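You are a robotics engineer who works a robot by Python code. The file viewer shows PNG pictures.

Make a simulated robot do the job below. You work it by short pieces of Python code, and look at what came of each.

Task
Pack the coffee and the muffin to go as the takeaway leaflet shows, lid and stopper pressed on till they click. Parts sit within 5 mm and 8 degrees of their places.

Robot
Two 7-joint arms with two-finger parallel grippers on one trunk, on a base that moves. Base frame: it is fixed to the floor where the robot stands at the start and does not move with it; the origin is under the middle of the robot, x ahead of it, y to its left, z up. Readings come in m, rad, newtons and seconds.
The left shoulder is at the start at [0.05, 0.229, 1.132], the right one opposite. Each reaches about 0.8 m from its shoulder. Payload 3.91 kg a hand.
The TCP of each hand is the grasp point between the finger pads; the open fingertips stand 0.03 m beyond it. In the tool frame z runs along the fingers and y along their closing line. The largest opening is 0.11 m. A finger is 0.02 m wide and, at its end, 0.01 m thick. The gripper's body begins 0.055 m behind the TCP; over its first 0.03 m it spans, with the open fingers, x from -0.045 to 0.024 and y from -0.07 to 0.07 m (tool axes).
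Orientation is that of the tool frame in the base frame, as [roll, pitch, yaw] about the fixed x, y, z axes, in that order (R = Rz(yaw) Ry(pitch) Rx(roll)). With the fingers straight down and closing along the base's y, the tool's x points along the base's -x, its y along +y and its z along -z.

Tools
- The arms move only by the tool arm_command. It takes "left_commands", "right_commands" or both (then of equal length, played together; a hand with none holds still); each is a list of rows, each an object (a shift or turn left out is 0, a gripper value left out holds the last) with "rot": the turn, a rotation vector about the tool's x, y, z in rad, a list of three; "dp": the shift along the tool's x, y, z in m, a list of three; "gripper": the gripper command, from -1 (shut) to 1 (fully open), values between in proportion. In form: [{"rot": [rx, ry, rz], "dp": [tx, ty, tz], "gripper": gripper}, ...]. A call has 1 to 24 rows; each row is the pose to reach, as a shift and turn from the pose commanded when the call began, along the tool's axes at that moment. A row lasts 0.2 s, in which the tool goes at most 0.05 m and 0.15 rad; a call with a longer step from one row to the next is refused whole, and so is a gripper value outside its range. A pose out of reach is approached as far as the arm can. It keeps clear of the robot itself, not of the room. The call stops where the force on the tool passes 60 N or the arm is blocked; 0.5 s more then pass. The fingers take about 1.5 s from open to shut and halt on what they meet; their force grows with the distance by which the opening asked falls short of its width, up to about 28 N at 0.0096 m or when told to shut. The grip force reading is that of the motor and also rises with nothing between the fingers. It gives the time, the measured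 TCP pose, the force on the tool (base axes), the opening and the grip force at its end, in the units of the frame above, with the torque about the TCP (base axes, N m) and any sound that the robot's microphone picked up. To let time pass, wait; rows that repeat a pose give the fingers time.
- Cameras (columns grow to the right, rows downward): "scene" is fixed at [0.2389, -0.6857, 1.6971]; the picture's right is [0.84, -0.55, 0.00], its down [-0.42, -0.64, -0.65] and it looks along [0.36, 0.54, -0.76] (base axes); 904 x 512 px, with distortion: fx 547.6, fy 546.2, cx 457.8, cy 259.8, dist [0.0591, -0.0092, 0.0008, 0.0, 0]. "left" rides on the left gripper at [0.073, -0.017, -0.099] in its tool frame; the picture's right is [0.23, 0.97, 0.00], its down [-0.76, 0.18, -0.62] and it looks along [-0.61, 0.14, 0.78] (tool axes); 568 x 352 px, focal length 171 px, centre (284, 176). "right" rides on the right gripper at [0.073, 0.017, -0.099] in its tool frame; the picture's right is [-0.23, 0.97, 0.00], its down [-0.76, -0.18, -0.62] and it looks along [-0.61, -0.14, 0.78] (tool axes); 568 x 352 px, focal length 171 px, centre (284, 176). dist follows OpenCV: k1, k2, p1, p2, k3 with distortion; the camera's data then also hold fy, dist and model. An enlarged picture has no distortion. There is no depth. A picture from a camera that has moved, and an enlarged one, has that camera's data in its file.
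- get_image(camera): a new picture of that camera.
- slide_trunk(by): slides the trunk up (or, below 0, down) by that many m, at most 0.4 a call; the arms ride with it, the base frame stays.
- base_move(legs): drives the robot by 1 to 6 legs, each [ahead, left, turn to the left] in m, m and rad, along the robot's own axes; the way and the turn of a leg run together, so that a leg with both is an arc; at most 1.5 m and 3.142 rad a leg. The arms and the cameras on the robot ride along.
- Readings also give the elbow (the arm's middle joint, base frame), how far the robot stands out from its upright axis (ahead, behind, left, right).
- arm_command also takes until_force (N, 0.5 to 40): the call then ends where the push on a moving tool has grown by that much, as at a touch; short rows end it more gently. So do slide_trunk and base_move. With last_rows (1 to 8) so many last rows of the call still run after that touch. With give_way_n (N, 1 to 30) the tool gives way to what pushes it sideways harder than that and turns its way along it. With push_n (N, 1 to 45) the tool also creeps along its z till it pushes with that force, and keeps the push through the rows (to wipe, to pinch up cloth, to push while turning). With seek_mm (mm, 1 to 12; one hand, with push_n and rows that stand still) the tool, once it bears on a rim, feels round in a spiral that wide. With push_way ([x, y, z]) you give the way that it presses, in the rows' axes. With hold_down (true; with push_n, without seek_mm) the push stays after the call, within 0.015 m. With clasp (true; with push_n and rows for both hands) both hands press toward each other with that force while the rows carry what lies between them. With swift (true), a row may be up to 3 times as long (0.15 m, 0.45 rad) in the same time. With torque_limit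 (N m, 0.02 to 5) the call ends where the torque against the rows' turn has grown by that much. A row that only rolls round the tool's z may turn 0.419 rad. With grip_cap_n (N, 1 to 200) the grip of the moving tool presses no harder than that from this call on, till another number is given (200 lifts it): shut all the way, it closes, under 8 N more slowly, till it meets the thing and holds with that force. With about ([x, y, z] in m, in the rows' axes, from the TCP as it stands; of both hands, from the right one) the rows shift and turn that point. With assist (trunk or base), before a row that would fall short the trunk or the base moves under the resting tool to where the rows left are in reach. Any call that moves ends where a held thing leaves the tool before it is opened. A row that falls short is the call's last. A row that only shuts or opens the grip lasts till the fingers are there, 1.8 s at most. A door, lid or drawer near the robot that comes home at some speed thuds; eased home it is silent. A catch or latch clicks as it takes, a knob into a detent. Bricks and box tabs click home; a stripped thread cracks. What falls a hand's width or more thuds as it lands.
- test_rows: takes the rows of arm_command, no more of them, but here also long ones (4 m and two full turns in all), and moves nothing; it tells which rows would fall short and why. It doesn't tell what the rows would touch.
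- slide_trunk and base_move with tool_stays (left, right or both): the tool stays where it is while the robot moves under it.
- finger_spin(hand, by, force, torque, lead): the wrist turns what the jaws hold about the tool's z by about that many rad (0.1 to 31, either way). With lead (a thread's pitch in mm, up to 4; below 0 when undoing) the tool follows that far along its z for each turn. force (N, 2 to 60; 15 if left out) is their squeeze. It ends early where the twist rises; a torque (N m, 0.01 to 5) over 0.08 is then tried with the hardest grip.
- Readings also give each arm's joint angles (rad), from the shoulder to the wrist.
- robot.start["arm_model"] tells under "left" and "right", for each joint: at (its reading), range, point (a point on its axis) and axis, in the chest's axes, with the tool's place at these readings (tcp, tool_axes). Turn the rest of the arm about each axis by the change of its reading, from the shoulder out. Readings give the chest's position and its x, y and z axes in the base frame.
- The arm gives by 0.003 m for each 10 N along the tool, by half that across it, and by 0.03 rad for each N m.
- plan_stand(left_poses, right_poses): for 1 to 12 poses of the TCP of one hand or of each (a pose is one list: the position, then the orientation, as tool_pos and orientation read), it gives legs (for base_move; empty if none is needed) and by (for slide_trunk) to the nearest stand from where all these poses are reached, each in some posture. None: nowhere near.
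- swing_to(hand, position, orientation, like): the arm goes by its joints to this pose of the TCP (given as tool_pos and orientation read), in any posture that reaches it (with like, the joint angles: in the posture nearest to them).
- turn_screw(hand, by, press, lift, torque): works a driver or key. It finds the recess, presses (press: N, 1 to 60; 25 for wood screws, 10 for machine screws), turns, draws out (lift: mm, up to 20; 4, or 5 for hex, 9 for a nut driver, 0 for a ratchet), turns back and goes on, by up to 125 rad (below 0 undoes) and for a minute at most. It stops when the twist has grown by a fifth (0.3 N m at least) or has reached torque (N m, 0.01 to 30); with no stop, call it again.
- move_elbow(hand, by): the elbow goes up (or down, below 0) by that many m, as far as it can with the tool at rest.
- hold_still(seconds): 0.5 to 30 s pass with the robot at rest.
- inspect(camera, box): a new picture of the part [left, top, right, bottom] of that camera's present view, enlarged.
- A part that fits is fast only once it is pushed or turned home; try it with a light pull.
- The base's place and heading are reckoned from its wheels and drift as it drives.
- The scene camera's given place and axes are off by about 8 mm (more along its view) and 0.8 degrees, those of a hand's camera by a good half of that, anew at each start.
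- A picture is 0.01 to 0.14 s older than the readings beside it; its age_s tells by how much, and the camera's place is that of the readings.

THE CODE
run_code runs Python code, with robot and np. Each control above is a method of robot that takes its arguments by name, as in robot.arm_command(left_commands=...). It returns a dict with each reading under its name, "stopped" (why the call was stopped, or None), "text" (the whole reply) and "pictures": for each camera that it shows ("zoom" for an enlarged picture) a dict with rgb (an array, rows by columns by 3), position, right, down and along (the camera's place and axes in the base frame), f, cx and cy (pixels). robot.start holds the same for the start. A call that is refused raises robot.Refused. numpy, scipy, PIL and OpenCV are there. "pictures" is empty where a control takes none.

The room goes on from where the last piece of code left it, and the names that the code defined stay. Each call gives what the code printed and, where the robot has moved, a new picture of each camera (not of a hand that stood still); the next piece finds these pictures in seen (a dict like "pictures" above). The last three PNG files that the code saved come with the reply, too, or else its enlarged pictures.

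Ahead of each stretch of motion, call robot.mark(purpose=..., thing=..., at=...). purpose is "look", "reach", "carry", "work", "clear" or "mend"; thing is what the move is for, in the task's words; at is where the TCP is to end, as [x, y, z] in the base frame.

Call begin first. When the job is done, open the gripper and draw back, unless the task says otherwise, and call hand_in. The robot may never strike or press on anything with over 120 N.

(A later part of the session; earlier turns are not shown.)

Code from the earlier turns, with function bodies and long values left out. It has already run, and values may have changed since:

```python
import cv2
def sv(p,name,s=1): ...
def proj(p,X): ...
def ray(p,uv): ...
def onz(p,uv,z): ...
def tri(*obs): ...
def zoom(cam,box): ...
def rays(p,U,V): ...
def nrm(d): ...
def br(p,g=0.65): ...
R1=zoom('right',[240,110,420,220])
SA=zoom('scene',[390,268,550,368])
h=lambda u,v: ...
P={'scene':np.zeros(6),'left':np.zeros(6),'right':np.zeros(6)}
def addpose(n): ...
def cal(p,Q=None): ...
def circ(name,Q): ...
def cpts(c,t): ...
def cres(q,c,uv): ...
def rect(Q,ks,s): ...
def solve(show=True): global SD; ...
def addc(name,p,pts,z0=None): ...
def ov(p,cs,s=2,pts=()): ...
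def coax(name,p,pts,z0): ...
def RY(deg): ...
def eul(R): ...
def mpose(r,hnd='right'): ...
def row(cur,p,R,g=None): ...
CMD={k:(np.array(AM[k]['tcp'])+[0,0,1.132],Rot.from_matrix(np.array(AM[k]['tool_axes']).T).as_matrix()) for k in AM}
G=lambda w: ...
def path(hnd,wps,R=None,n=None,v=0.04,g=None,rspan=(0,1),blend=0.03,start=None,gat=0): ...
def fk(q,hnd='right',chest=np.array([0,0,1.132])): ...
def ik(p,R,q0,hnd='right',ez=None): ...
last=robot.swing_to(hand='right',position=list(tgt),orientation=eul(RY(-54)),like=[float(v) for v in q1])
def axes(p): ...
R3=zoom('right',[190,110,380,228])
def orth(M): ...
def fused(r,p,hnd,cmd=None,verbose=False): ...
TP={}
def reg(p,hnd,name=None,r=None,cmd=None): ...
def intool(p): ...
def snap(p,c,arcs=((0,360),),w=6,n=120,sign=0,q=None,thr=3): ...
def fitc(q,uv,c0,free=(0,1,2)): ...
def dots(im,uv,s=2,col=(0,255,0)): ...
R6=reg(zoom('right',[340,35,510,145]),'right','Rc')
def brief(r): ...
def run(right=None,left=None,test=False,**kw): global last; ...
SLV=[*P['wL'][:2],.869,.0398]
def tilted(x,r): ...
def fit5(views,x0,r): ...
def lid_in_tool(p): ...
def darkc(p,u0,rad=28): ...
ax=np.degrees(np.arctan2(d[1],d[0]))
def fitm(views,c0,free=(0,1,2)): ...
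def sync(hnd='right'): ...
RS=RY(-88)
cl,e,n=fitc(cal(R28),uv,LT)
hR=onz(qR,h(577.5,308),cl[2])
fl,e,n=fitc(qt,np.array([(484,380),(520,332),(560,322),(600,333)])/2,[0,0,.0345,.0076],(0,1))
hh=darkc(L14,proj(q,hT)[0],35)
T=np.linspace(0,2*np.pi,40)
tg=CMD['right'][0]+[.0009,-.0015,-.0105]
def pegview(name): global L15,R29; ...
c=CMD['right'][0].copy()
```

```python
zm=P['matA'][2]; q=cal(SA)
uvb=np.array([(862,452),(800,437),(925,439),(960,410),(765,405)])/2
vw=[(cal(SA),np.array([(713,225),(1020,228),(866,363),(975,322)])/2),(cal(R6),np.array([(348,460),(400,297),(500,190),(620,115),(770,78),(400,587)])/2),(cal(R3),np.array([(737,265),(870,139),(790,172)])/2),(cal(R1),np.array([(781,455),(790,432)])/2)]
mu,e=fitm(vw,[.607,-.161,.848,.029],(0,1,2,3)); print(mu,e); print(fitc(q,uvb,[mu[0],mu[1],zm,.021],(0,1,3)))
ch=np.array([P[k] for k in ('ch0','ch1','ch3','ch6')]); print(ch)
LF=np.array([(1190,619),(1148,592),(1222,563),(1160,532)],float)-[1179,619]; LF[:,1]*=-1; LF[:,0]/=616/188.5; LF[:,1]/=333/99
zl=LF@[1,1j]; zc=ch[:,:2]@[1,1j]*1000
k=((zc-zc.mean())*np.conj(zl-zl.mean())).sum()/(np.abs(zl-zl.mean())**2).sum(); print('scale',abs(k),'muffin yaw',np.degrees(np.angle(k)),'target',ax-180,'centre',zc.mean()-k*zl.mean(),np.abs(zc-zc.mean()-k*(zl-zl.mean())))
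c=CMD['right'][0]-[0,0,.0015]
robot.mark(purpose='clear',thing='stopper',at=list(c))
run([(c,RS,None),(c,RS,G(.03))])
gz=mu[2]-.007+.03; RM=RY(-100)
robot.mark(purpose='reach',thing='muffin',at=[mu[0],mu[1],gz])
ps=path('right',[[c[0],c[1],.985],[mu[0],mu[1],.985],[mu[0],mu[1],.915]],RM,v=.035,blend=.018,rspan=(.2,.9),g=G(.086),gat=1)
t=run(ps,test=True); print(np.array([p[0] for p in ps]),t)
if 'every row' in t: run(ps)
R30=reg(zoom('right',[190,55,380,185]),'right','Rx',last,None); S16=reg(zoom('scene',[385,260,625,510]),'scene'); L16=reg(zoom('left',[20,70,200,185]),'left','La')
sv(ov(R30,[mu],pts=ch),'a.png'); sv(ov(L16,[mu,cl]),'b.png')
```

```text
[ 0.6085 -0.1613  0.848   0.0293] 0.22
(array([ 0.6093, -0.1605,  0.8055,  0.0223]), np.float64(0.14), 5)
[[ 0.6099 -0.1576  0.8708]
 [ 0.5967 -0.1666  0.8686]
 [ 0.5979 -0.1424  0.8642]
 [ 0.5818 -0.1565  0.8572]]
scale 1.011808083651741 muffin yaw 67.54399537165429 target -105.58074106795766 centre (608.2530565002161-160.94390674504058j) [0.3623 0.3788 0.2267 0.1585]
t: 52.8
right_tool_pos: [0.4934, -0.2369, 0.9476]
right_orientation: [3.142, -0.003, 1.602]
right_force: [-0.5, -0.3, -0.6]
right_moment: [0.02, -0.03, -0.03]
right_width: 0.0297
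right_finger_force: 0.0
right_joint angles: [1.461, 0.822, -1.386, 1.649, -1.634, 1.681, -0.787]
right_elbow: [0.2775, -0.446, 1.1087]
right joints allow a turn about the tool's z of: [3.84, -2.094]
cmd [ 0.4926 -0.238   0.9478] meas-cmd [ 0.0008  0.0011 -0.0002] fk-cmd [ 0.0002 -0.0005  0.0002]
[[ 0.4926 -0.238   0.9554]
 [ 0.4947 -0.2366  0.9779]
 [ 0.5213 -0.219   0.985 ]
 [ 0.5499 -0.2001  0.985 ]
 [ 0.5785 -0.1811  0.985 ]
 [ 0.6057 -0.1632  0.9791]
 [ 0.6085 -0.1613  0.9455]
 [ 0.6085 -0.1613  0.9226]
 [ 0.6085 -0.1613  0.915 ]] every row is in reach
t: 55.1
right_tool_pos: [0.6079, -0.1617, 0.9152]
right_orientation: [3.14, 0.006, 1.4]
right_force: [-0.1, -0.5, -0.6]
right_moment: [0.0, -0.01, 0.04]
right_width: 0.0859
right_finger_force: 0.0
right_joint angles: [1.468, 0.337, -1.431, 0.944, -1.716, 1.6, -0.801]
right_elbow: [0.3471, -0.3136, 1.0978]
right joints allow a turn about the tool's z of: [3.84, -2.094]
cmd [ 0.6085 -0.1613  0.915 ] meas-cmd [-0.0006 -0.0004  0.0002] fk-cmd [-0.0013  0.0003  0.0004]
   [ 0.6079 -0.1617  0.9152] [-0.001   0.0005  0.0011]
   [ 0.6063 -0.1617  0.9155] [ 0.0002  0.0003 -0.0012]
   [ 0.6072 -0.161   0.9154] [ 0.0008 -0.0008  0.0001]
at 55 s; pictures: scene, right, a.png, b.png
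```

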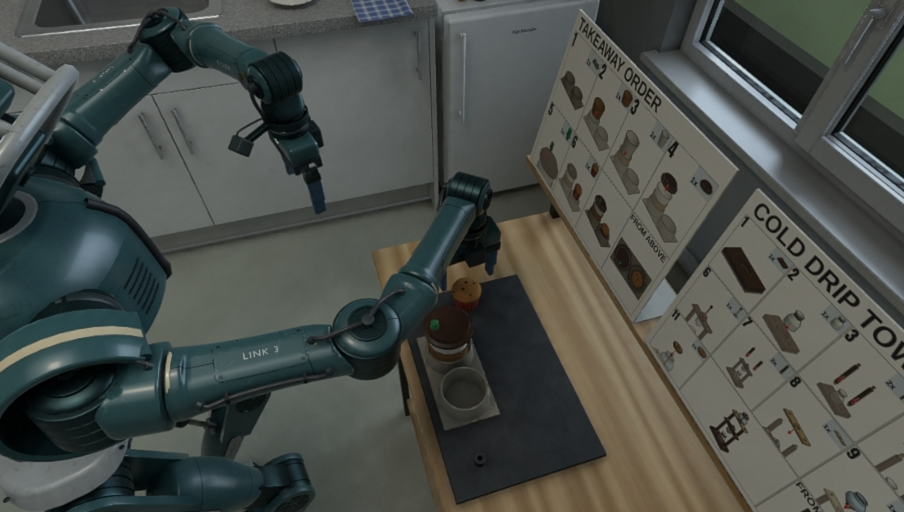

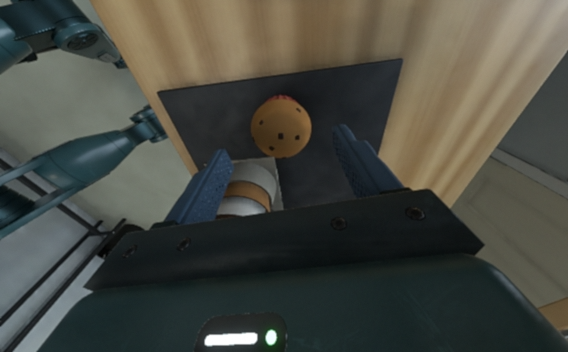

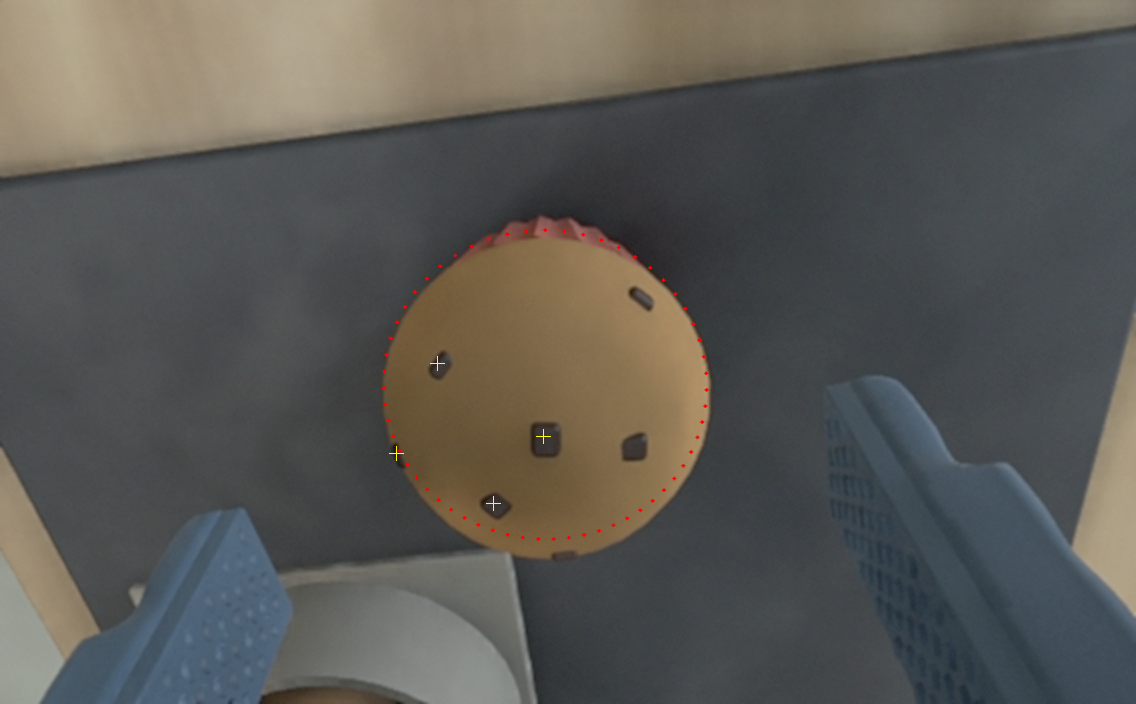

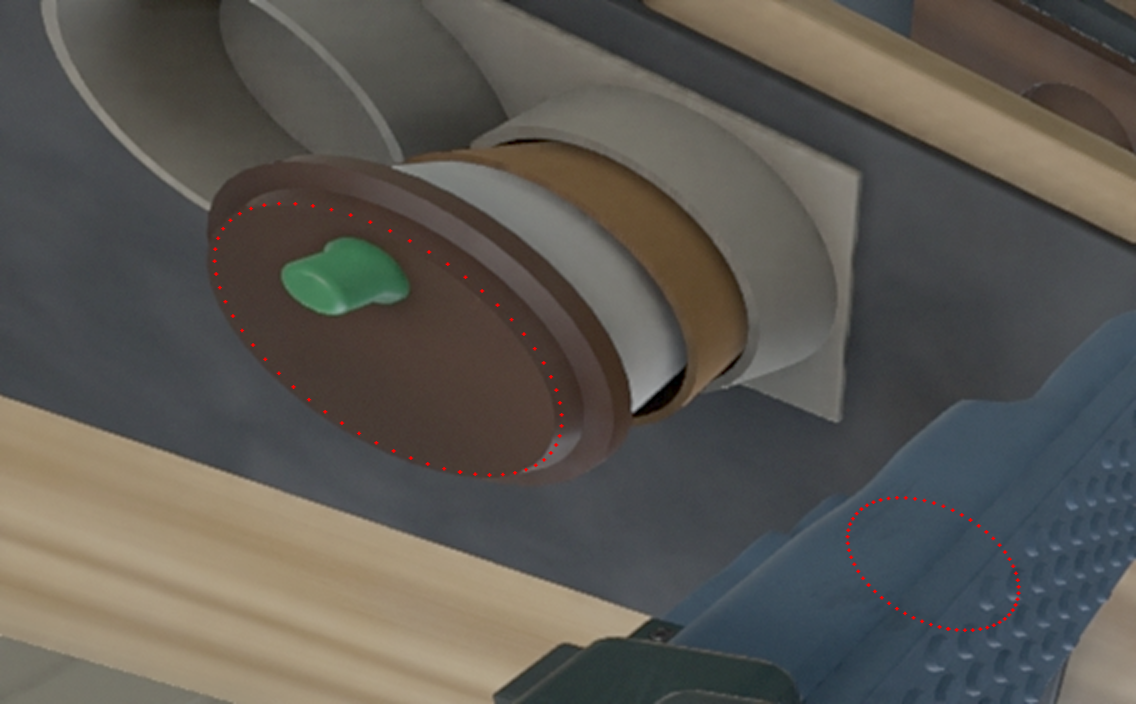

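```python
tg=np.array([.6092,-.1615,.8705])
run(path('right',[tg],n=4,g=G(.078)))
R31=reg(zoom('right',[190,75,380,205]),'right','Ry',last,None)
im=R31['rgb'].astype(float); m=(im[...,0]>1.5*im[...,2])&(im[...,1]>1.15*im[...,2]); n_,lab,stt,cen=cv2.connectedComponentsWithStats(m.astype(np.uint8)); i=1+np.argmax(stt[1:,4]); ex=proj(cal(R31),[mu[0],mu[1],.855])[0]; print(cen[i],ex)
if np.linalg.norm(cen[i]-ex)<12 and abs(last['right_force'][2])<2.5:
    run([(tg,RM,-1)],grip_cap_n=7)
R32=reg(zoom('right',[190,75,380,205]),'right','Rz',last,None); S17=reg(zoom('scene',[390,320,590,440]),'scene')
sv(ov(R32,[mu],pts=ch),'a.png'); sv(ov(S17,['wR'],s=1),'b.png')
```

```text
t: 56.3
right_tool_pos: [0.6098, -0.1611, 0.8692]
right_orientation: [3.14, 0.006, 1.4]
right_force: [-0.2, 0.0, -0.9]
right_moment: [-0.01, 0.0, 0.01]
right_width: 0.0774
right_finger_force: 0.1
right_joint angles: [1.4, 0.318, -1.454, 0.899, -1.742, 1.522, -0.824]
right_elbow: [0.3472, -0.308, 1.0791]
right joints allow a turn about the tool's z of: [3.84, -2.094]
cmd [ 0.6092 -0.1615  0.8705] meas-cmd [ 0.0006  0.0004 -0.0013] fk-cmd [-0.0006 -0.0001 -0.0006]
   [ 0.6098 -0.1611  0.8692] [-0.0007  0.0001 -0.0001]
   [ 0.6093 -0.1605  0.869 ] [ 0.0014 -0.0006  0.0002]
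   [ 0.6086 -0.1616  0.8699] [-0.0007  0.0005 -0.0001]
[264.7835 205.4069] [265.4929 229.2556]
   [ 0.6098 -0.1611  0.8692] [-0.0007  0.0001 -0.0001]
   [ 0.6093 -0.1605  0.869 ] [ 0.0014 -0.0006  0.0002]
   [ 0.6086 -0.1616  0.8699] [-0.0007  0.0005 -0.0001]
at 56 s; pictures: scene, right, a.png, b.png
```

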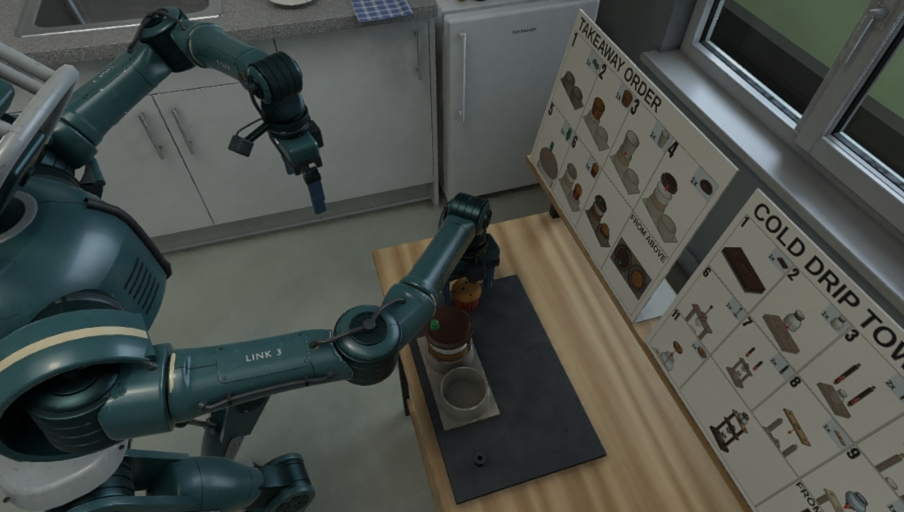

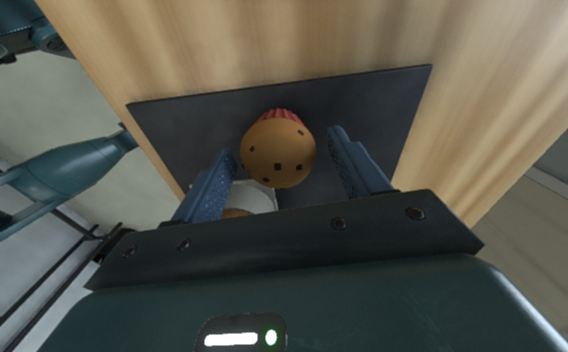

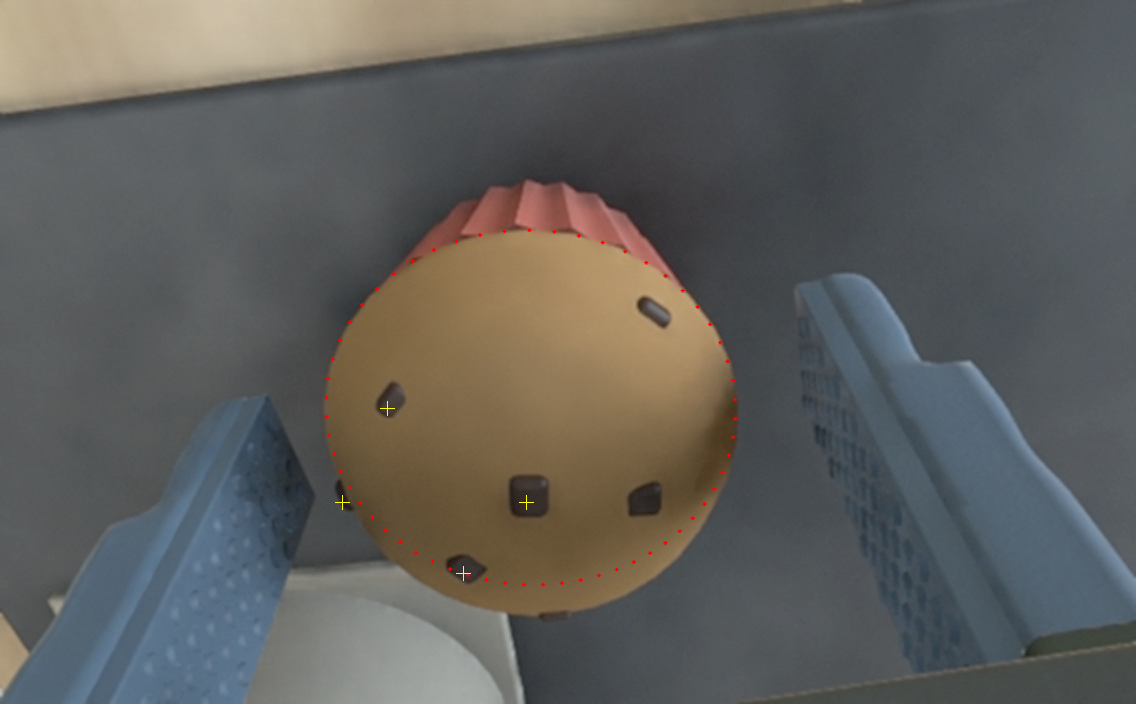

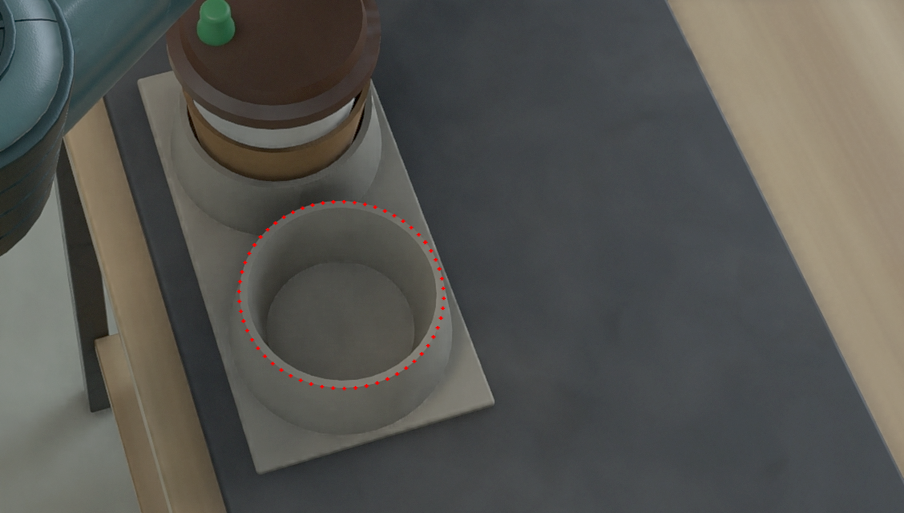

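```python
tg=tg+[0,0,.0013]
run([(tg,RM,G(.068)),(tg,RM,-1)],grip_cap_n=7)
w=P['wR']; yawM=-100-173.1; print(w)
if .052<last['right_width']<.062:
    pp=path('right',[[tg[0],tg[1],.96],[.617,-.348,.962],[w[0],w[1],.96],[w[0],w[1],.912]],n=23,blend=.04)
    wgt=np.r_[0,.6,np.ones(20),.5]; fr=np.cumsum(wgt)/wgt.sum()
    ps=[(p[0],RY(-100-173.1*f_),None) for p,f_ in zip(pp,fr)]
    body=np.array([[sx*.011,sy*yy,z] for sx in(-1,1) for sy in(-1,1) for yy,z in((.042,.03),(.047,.01),(.052,-.03))]+[[.03*np.cos(t_),.03*np.sin(t_),z] for t_ in T for z in(.022,.05)]+[[x_,y_,-.055] for x_ in(-.045,.024) for y_ in(-.07,0,.07)])
    cle=[]
    for p,R,_ in ps:
        Xw=p+body@R.T; cle.append(np.maximum(np.hypot(Xw[:,0]-cl[0],Xw[:,1]-cl[1])-.043,Xw[:,2]-.913).min())
    t=run(ps,test=True); print(np.array(cle),t)
    if 'every row' in t and min(cle)>.008:
        robot.mark(purpose='carry',thing='muffin',at=[w[0],w[1],.8755])
        run(ps)
R33=reg(zoom('right',[180,60,390,205]),'right','R_a',last,None); S18=reg(zoom('scene',[400,335,550,425]),'scene'); L17=reg(zoom('left',[0,45,150,145]),'left','La')
a,b=TP['R_a']; MU=[a[0],a[1],a[2]-.023,.0293]
sv(ov(R33,['wR',MU]),'a.png'); sv(ov(S18,['wR',MU]),'b.png'); sv(ov(L17,['wR',MU]),'c.png')
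```

```text
t: 58.2
right_tool_pos: [0.6084, -0.16, 0.8719]
right_orientation: [3.14, 0.006, 1.4]
right_force: [0.9, 0.6, -0.2]
right_moment: [-0.01, -0.01, 0.03]
right_width: 0.0576
right_finger_force: 6.9
right_joint angles: [1.405, 0.316, -1.452, 0.899, -1.74, 1.525, -0.822]
right_elbow: [0.3481, -0.3049, 1.0778]
right joints allow a turn about the tool's z of: [3.84, -2.094]
cmd [ 0.6092 -0.1615  0.8718] meas-cmd [-0.0008  0.0015  0.0001] fk-cmd [0.0001 0.0014 0.0014]
[ 0.491  -0.3304  0.8429  0.0409]
[0.0159 0.022  0.0323 0.0467 0.0518 0.0482 0.0381 0.0289 0.0246 0.026  0.0326 0.0438 0.0557 0.0545 0.0408 0.0279 0.0194 0.0157 0.0168 0.0172 0.0173
 0.0173 0.0172] every row is in reach
t: 63.2
right_tool_pos: [0.4923, -0.3306, 0.9122]
right_orientation: [-3.141, 0.003, -1.625]
right_force: [0.1, 0.5, -1.6]
right_moment: [-0.01, -0.01, -0.01]
right_width: 0.0576
right_finger_force: 7.3
right_joint angles: [1.312, 0.995, -1.293, 1.599, -1.705, 1.634, 2.204]
right_elbow: [0.2291, -0.4783, 1.0823]
right joints allow a turn about the tool's z of: [0.698, -5.061]
cmd [ 0.491  -0.3304  0.912 ] meas-cmd [ 0.0013 -0.0002  0.0002] fk-cmd [ 0.0002  0.0002 -0.0004]
   [ 0.4923 -0.3306  0.9122] [-0.0002 -0.0021 -0.0012]
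   [ 0.4904 -0.331   0.9111] [0.0002 0.0006 0.0011]
   [ 0.4912 -0.3302  0.9116] [0.     0.0015 0.0001]
at 63 s; pictures: scene, right, a.png, b.png, c.png
```

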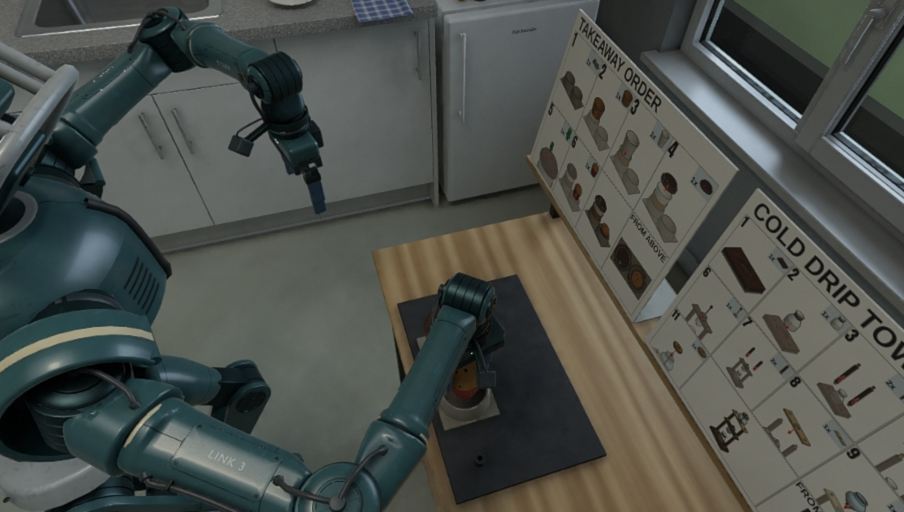

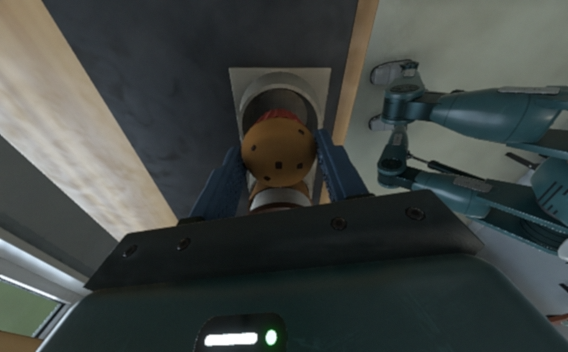

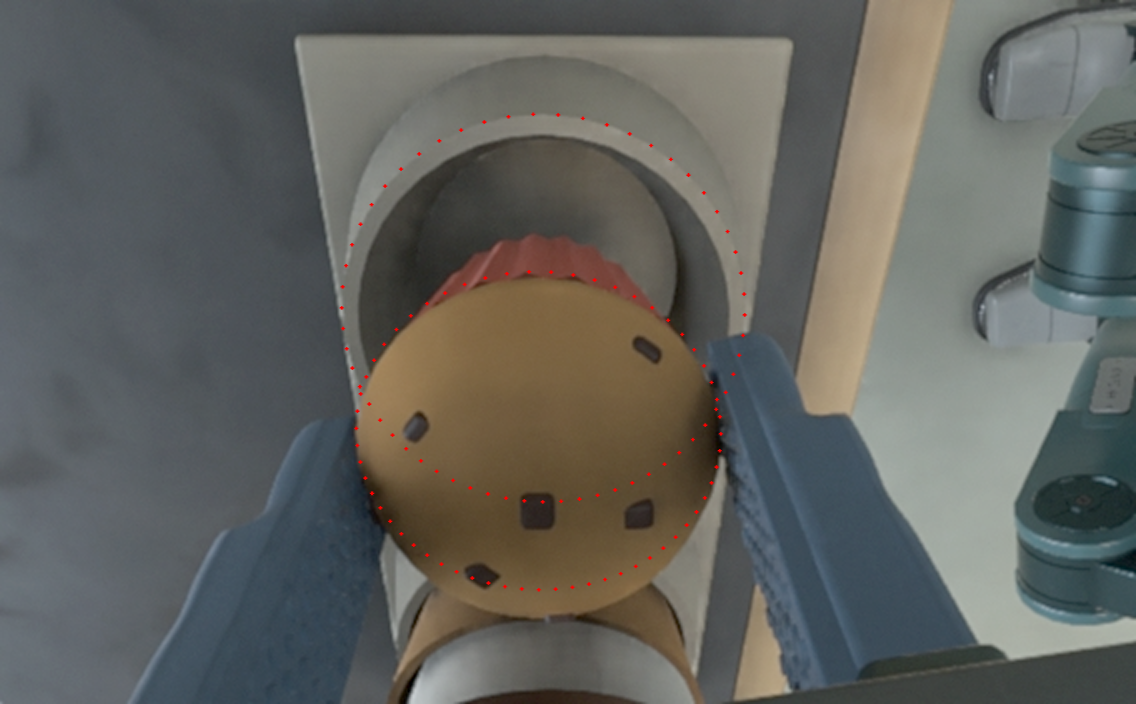

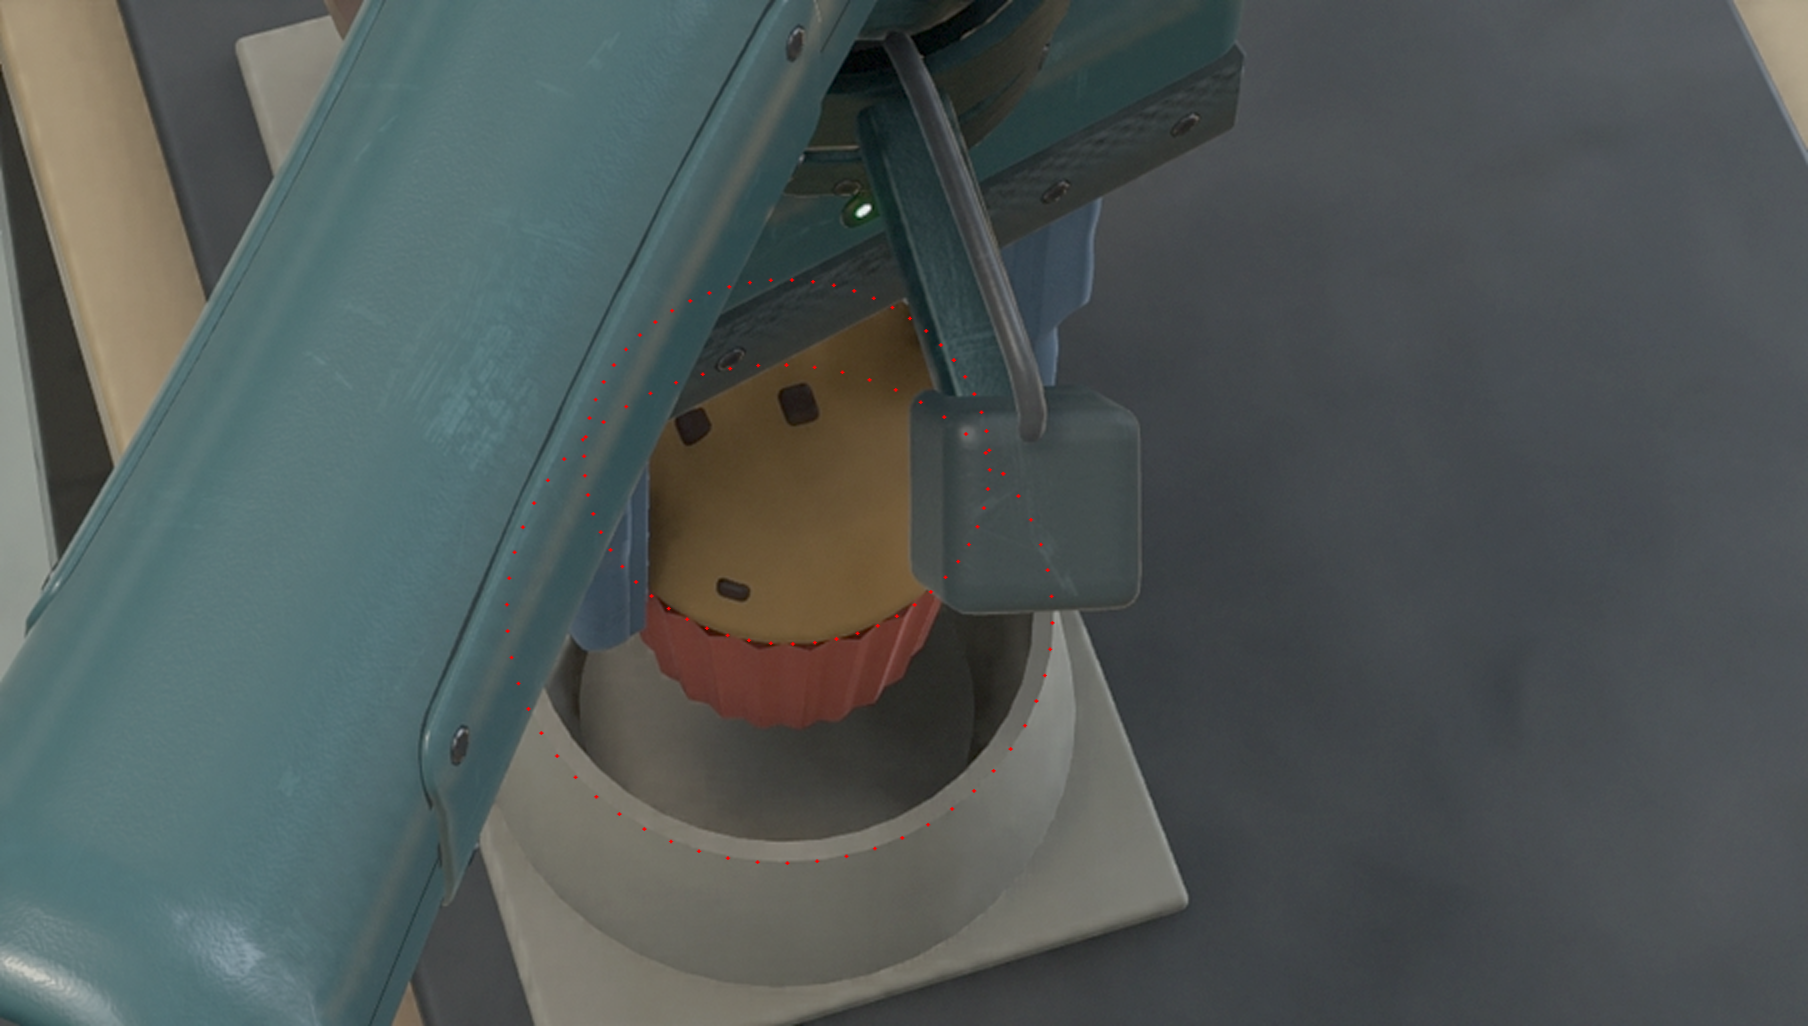

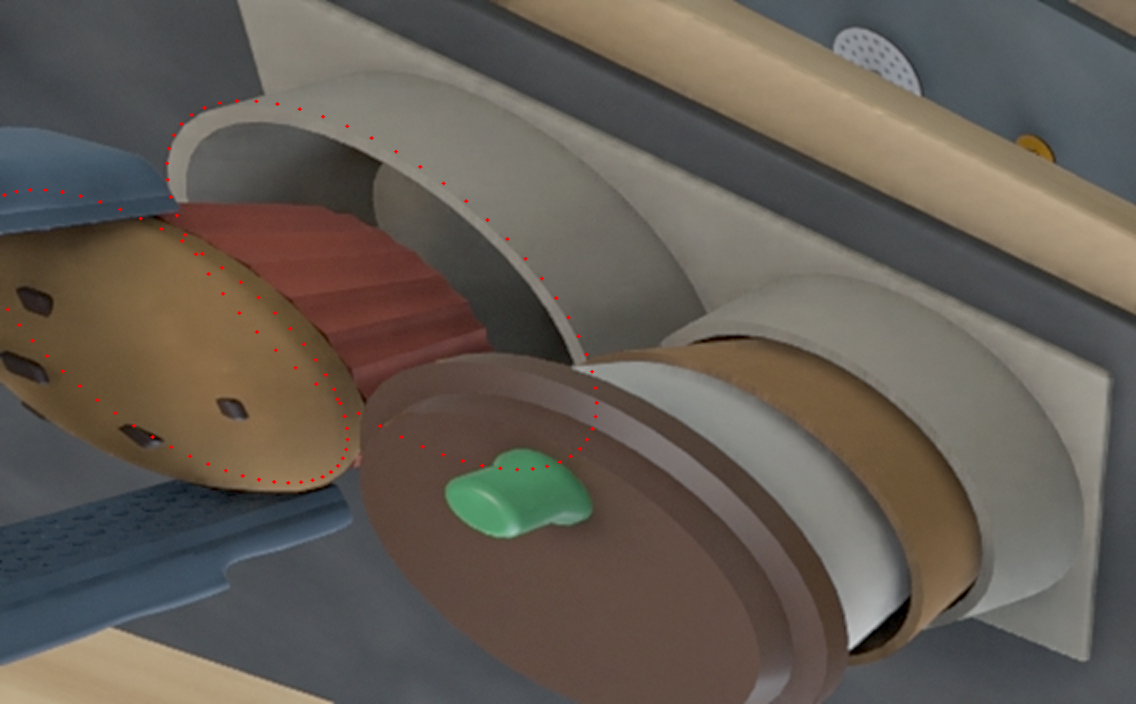

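```python
c,RM2=CMD['right']; c=c+[0,-.0005,0]
ps=[(np.array([c[0],c[1],z]),RM2,None) for z in [.907,.902,.897,.892,.887,.883,.880,.878,.8765,.875,.8735,.872]]
run(ps,until_force=2)
if last['stopped']: sync()
R34=reg(zoom('right',[180,60,390,205]),'right','R_b',last,None); L18=reg(zoom('left',[0,45,150,145]),'left','La')
MU=[w[0],w[1],.8527,.0293]
sv(ov(R34,['wR',MU]),'a.png'); sv(ov(L18,['wR',MU]),'c.png')
```

```text
t: 65.9
right_tool_pos: [0.4908, -0.3314, 0.8763]
right_orientation: [3.142, 0.003, -1.622]
right_force: [-0.5, -0.8, -0.1]
right_moment: [-0.01, 0.0, -0.01]
right_width: 0.0576
right_finger_force: 7.2
right_joint angles: [1.25, 0.991, -1.314, 1.585, -1.742, 1.559, 2.192]
right_elbow: [0.2283, -0.48, 1.0698]
right joints allow a turn about the tool's z of: [0.698, -5.061]
stopped in row 11 (right hand): the force on the tool changed by as much as was asked; the commanded pose now lies on the row's line, as far along as the tool got
cmd [ 0.491  -0.3309  0.872 ] meas-cmd [-0.0002 -0.0005  0.0043] fk-cmd [-0.0002 -0.0004  0.0048]
cmd z -> 0.8765526619480526
   [ 0.4908 -0.3314  0.8763] [ 0.0005 -0.0015 -0.0015]
   [ 0.4901 -0.3326  0.8754] [-0.0004  0.0011  0.0007]
   [ 0.4908 -0.3313  0.8768] [-0.0001  0.0004  0.0008]
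at 66 s; pictures: scene, right, a.png, c.png
```

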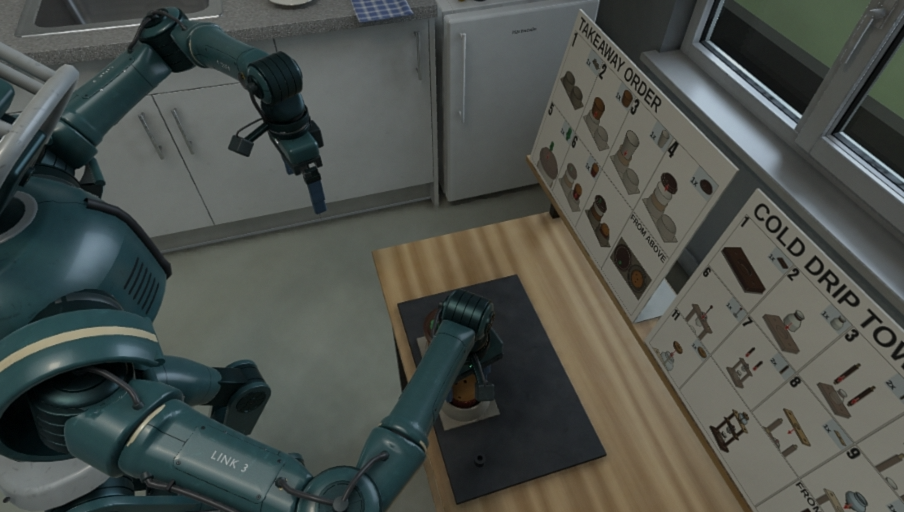

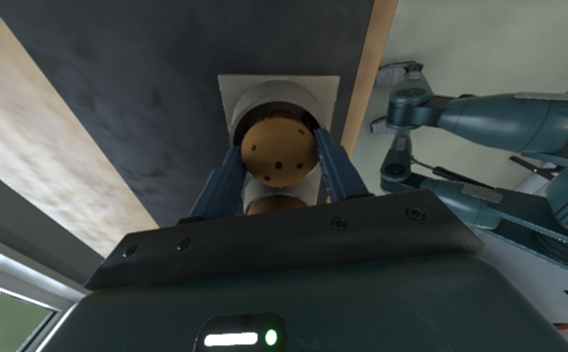

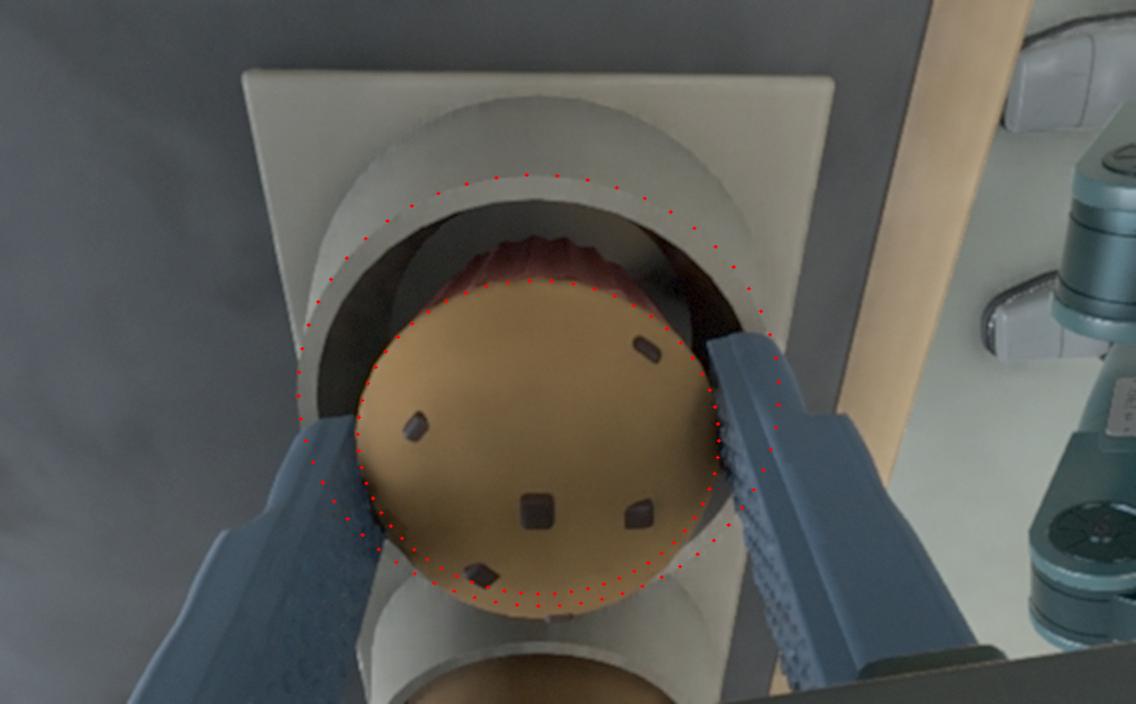

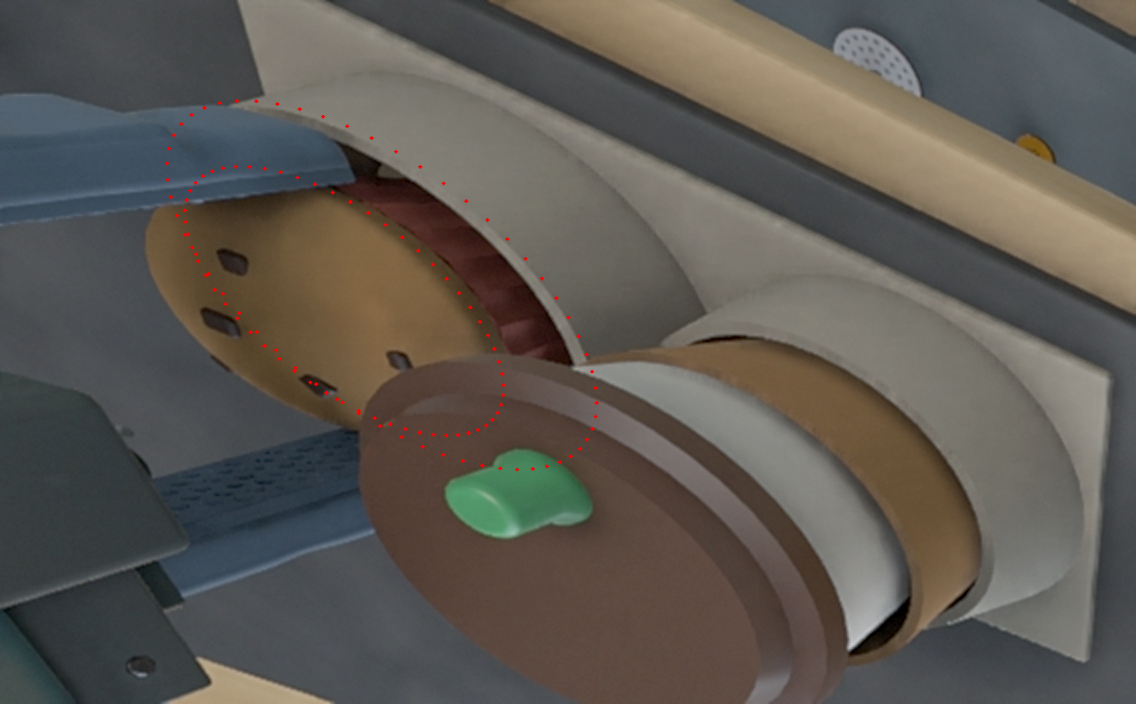

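```python
c=CMD['right'][0]
robot.mark(purpose='clear',thing='muffin',at=[.49,-.45,1.01])
run([(c,RM2,G(.082))])
ps=path('right',[[c[0],c[1],.97],[.49,-.45,1.01]],v=.04,blend=.03,g=1,gat=3)
t=run(ps,test=True); print(t)
if 'every row' in t: run(ps)
S19=reg(zoom('scene',[385,295,535,380]),'scene'); S20=reg(zoom('scene',[390,345,540,432]),'scene'); R35=reg(zoom('right',[215,100,375,205]),'right','R_c',last,None)
uv=snap(S19,cl,w=6,thr=1.2); cf,e,n=fitc(cal(S19),uv,cl,(0,1)); print('lid vs well',cf[:2]-P['wL'][:2],e,n)
u=np.array([np.cos(np.radians(ax+90)),np.sin(np.radians(ax+90))]); ST=np.r_[P['wL'][:2]+.024*u,.9278]
sv(ov(S19,[[*P['wL'][:2],.9126,.036],SLV],pts=[ST,P['cNL']]),'a.png'); sv(ov(S20,['wR',MU],pts=[P['cNR'],P['cFR']]),'b.png'); sv(ov(R35,[]),'c.png')
```

```text
t: 66.5
right_tool_pos: [0.4907, -0.3313, 0.8763]
right_orientation: [3.142, 0.003, -1.622]
right_force: [-0.2, 0.2, -0.6]
right_mean force: [-0.17, -0.13, -0.17]
right_moment: [0.0, 0.02, 0.0]
right_width: 0.0816
right_finger_force: 0.1
right_joint angles: [1.25, 0.991, -1.314, 1.585, -1.742, 1.559, 2.192]
right_elbow: [0.2283, -0.48, 1.0698]
right joints allow a turn about the tool's z of: [0.698, -5.061]
cmd [ 0.491  -0.3309  0.8766] meas-cmd [-0.0003 -0.0004 -0.0003] fk-cmd [-0.0002 -0.0004  0.0003]
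every row is in reach
t: 68.5
right_tool_pos: [0.4874, -0.451, 1.0108]
right_orientation: [3.141, 0.004, -1.622]
right_force: [0.6, 0.1, 0.0]
right_moment: [-0.03, 0.02, -0.03]
right_width: 0.1096
right_finger_force: 0.1
right_joint angles: [1.475, 1.117, -1.19, 1.372, -1.67, 1.848, 1.854]
right_elbow: [0.2013, -0.4966, 1.1204]
right joints allow a turn about the tool's z of: [1.047, -4.712]
cmd [ 0.49 -0.45  1.01] meas-cmd [-0.0026 -0.001   0.0008] fk-cmd [-0.0013 -0.0015  0.0013]
   [ 0.4874 -0.451   1.0108] [ 0.0003  0.0012 -0.0013]
   [ 0.4875 -0.4531  1.0105] [-0.0003 -0.0003  0.0013]
   [ 0.4887 -0.4515  1.0113] [ 0.0001 -0.0009 -0.    ]
lid vs well [-0.001 -0.001] 0.32 107
at 68 s; pictures: scene, right, a.png, b.png, c.png
```

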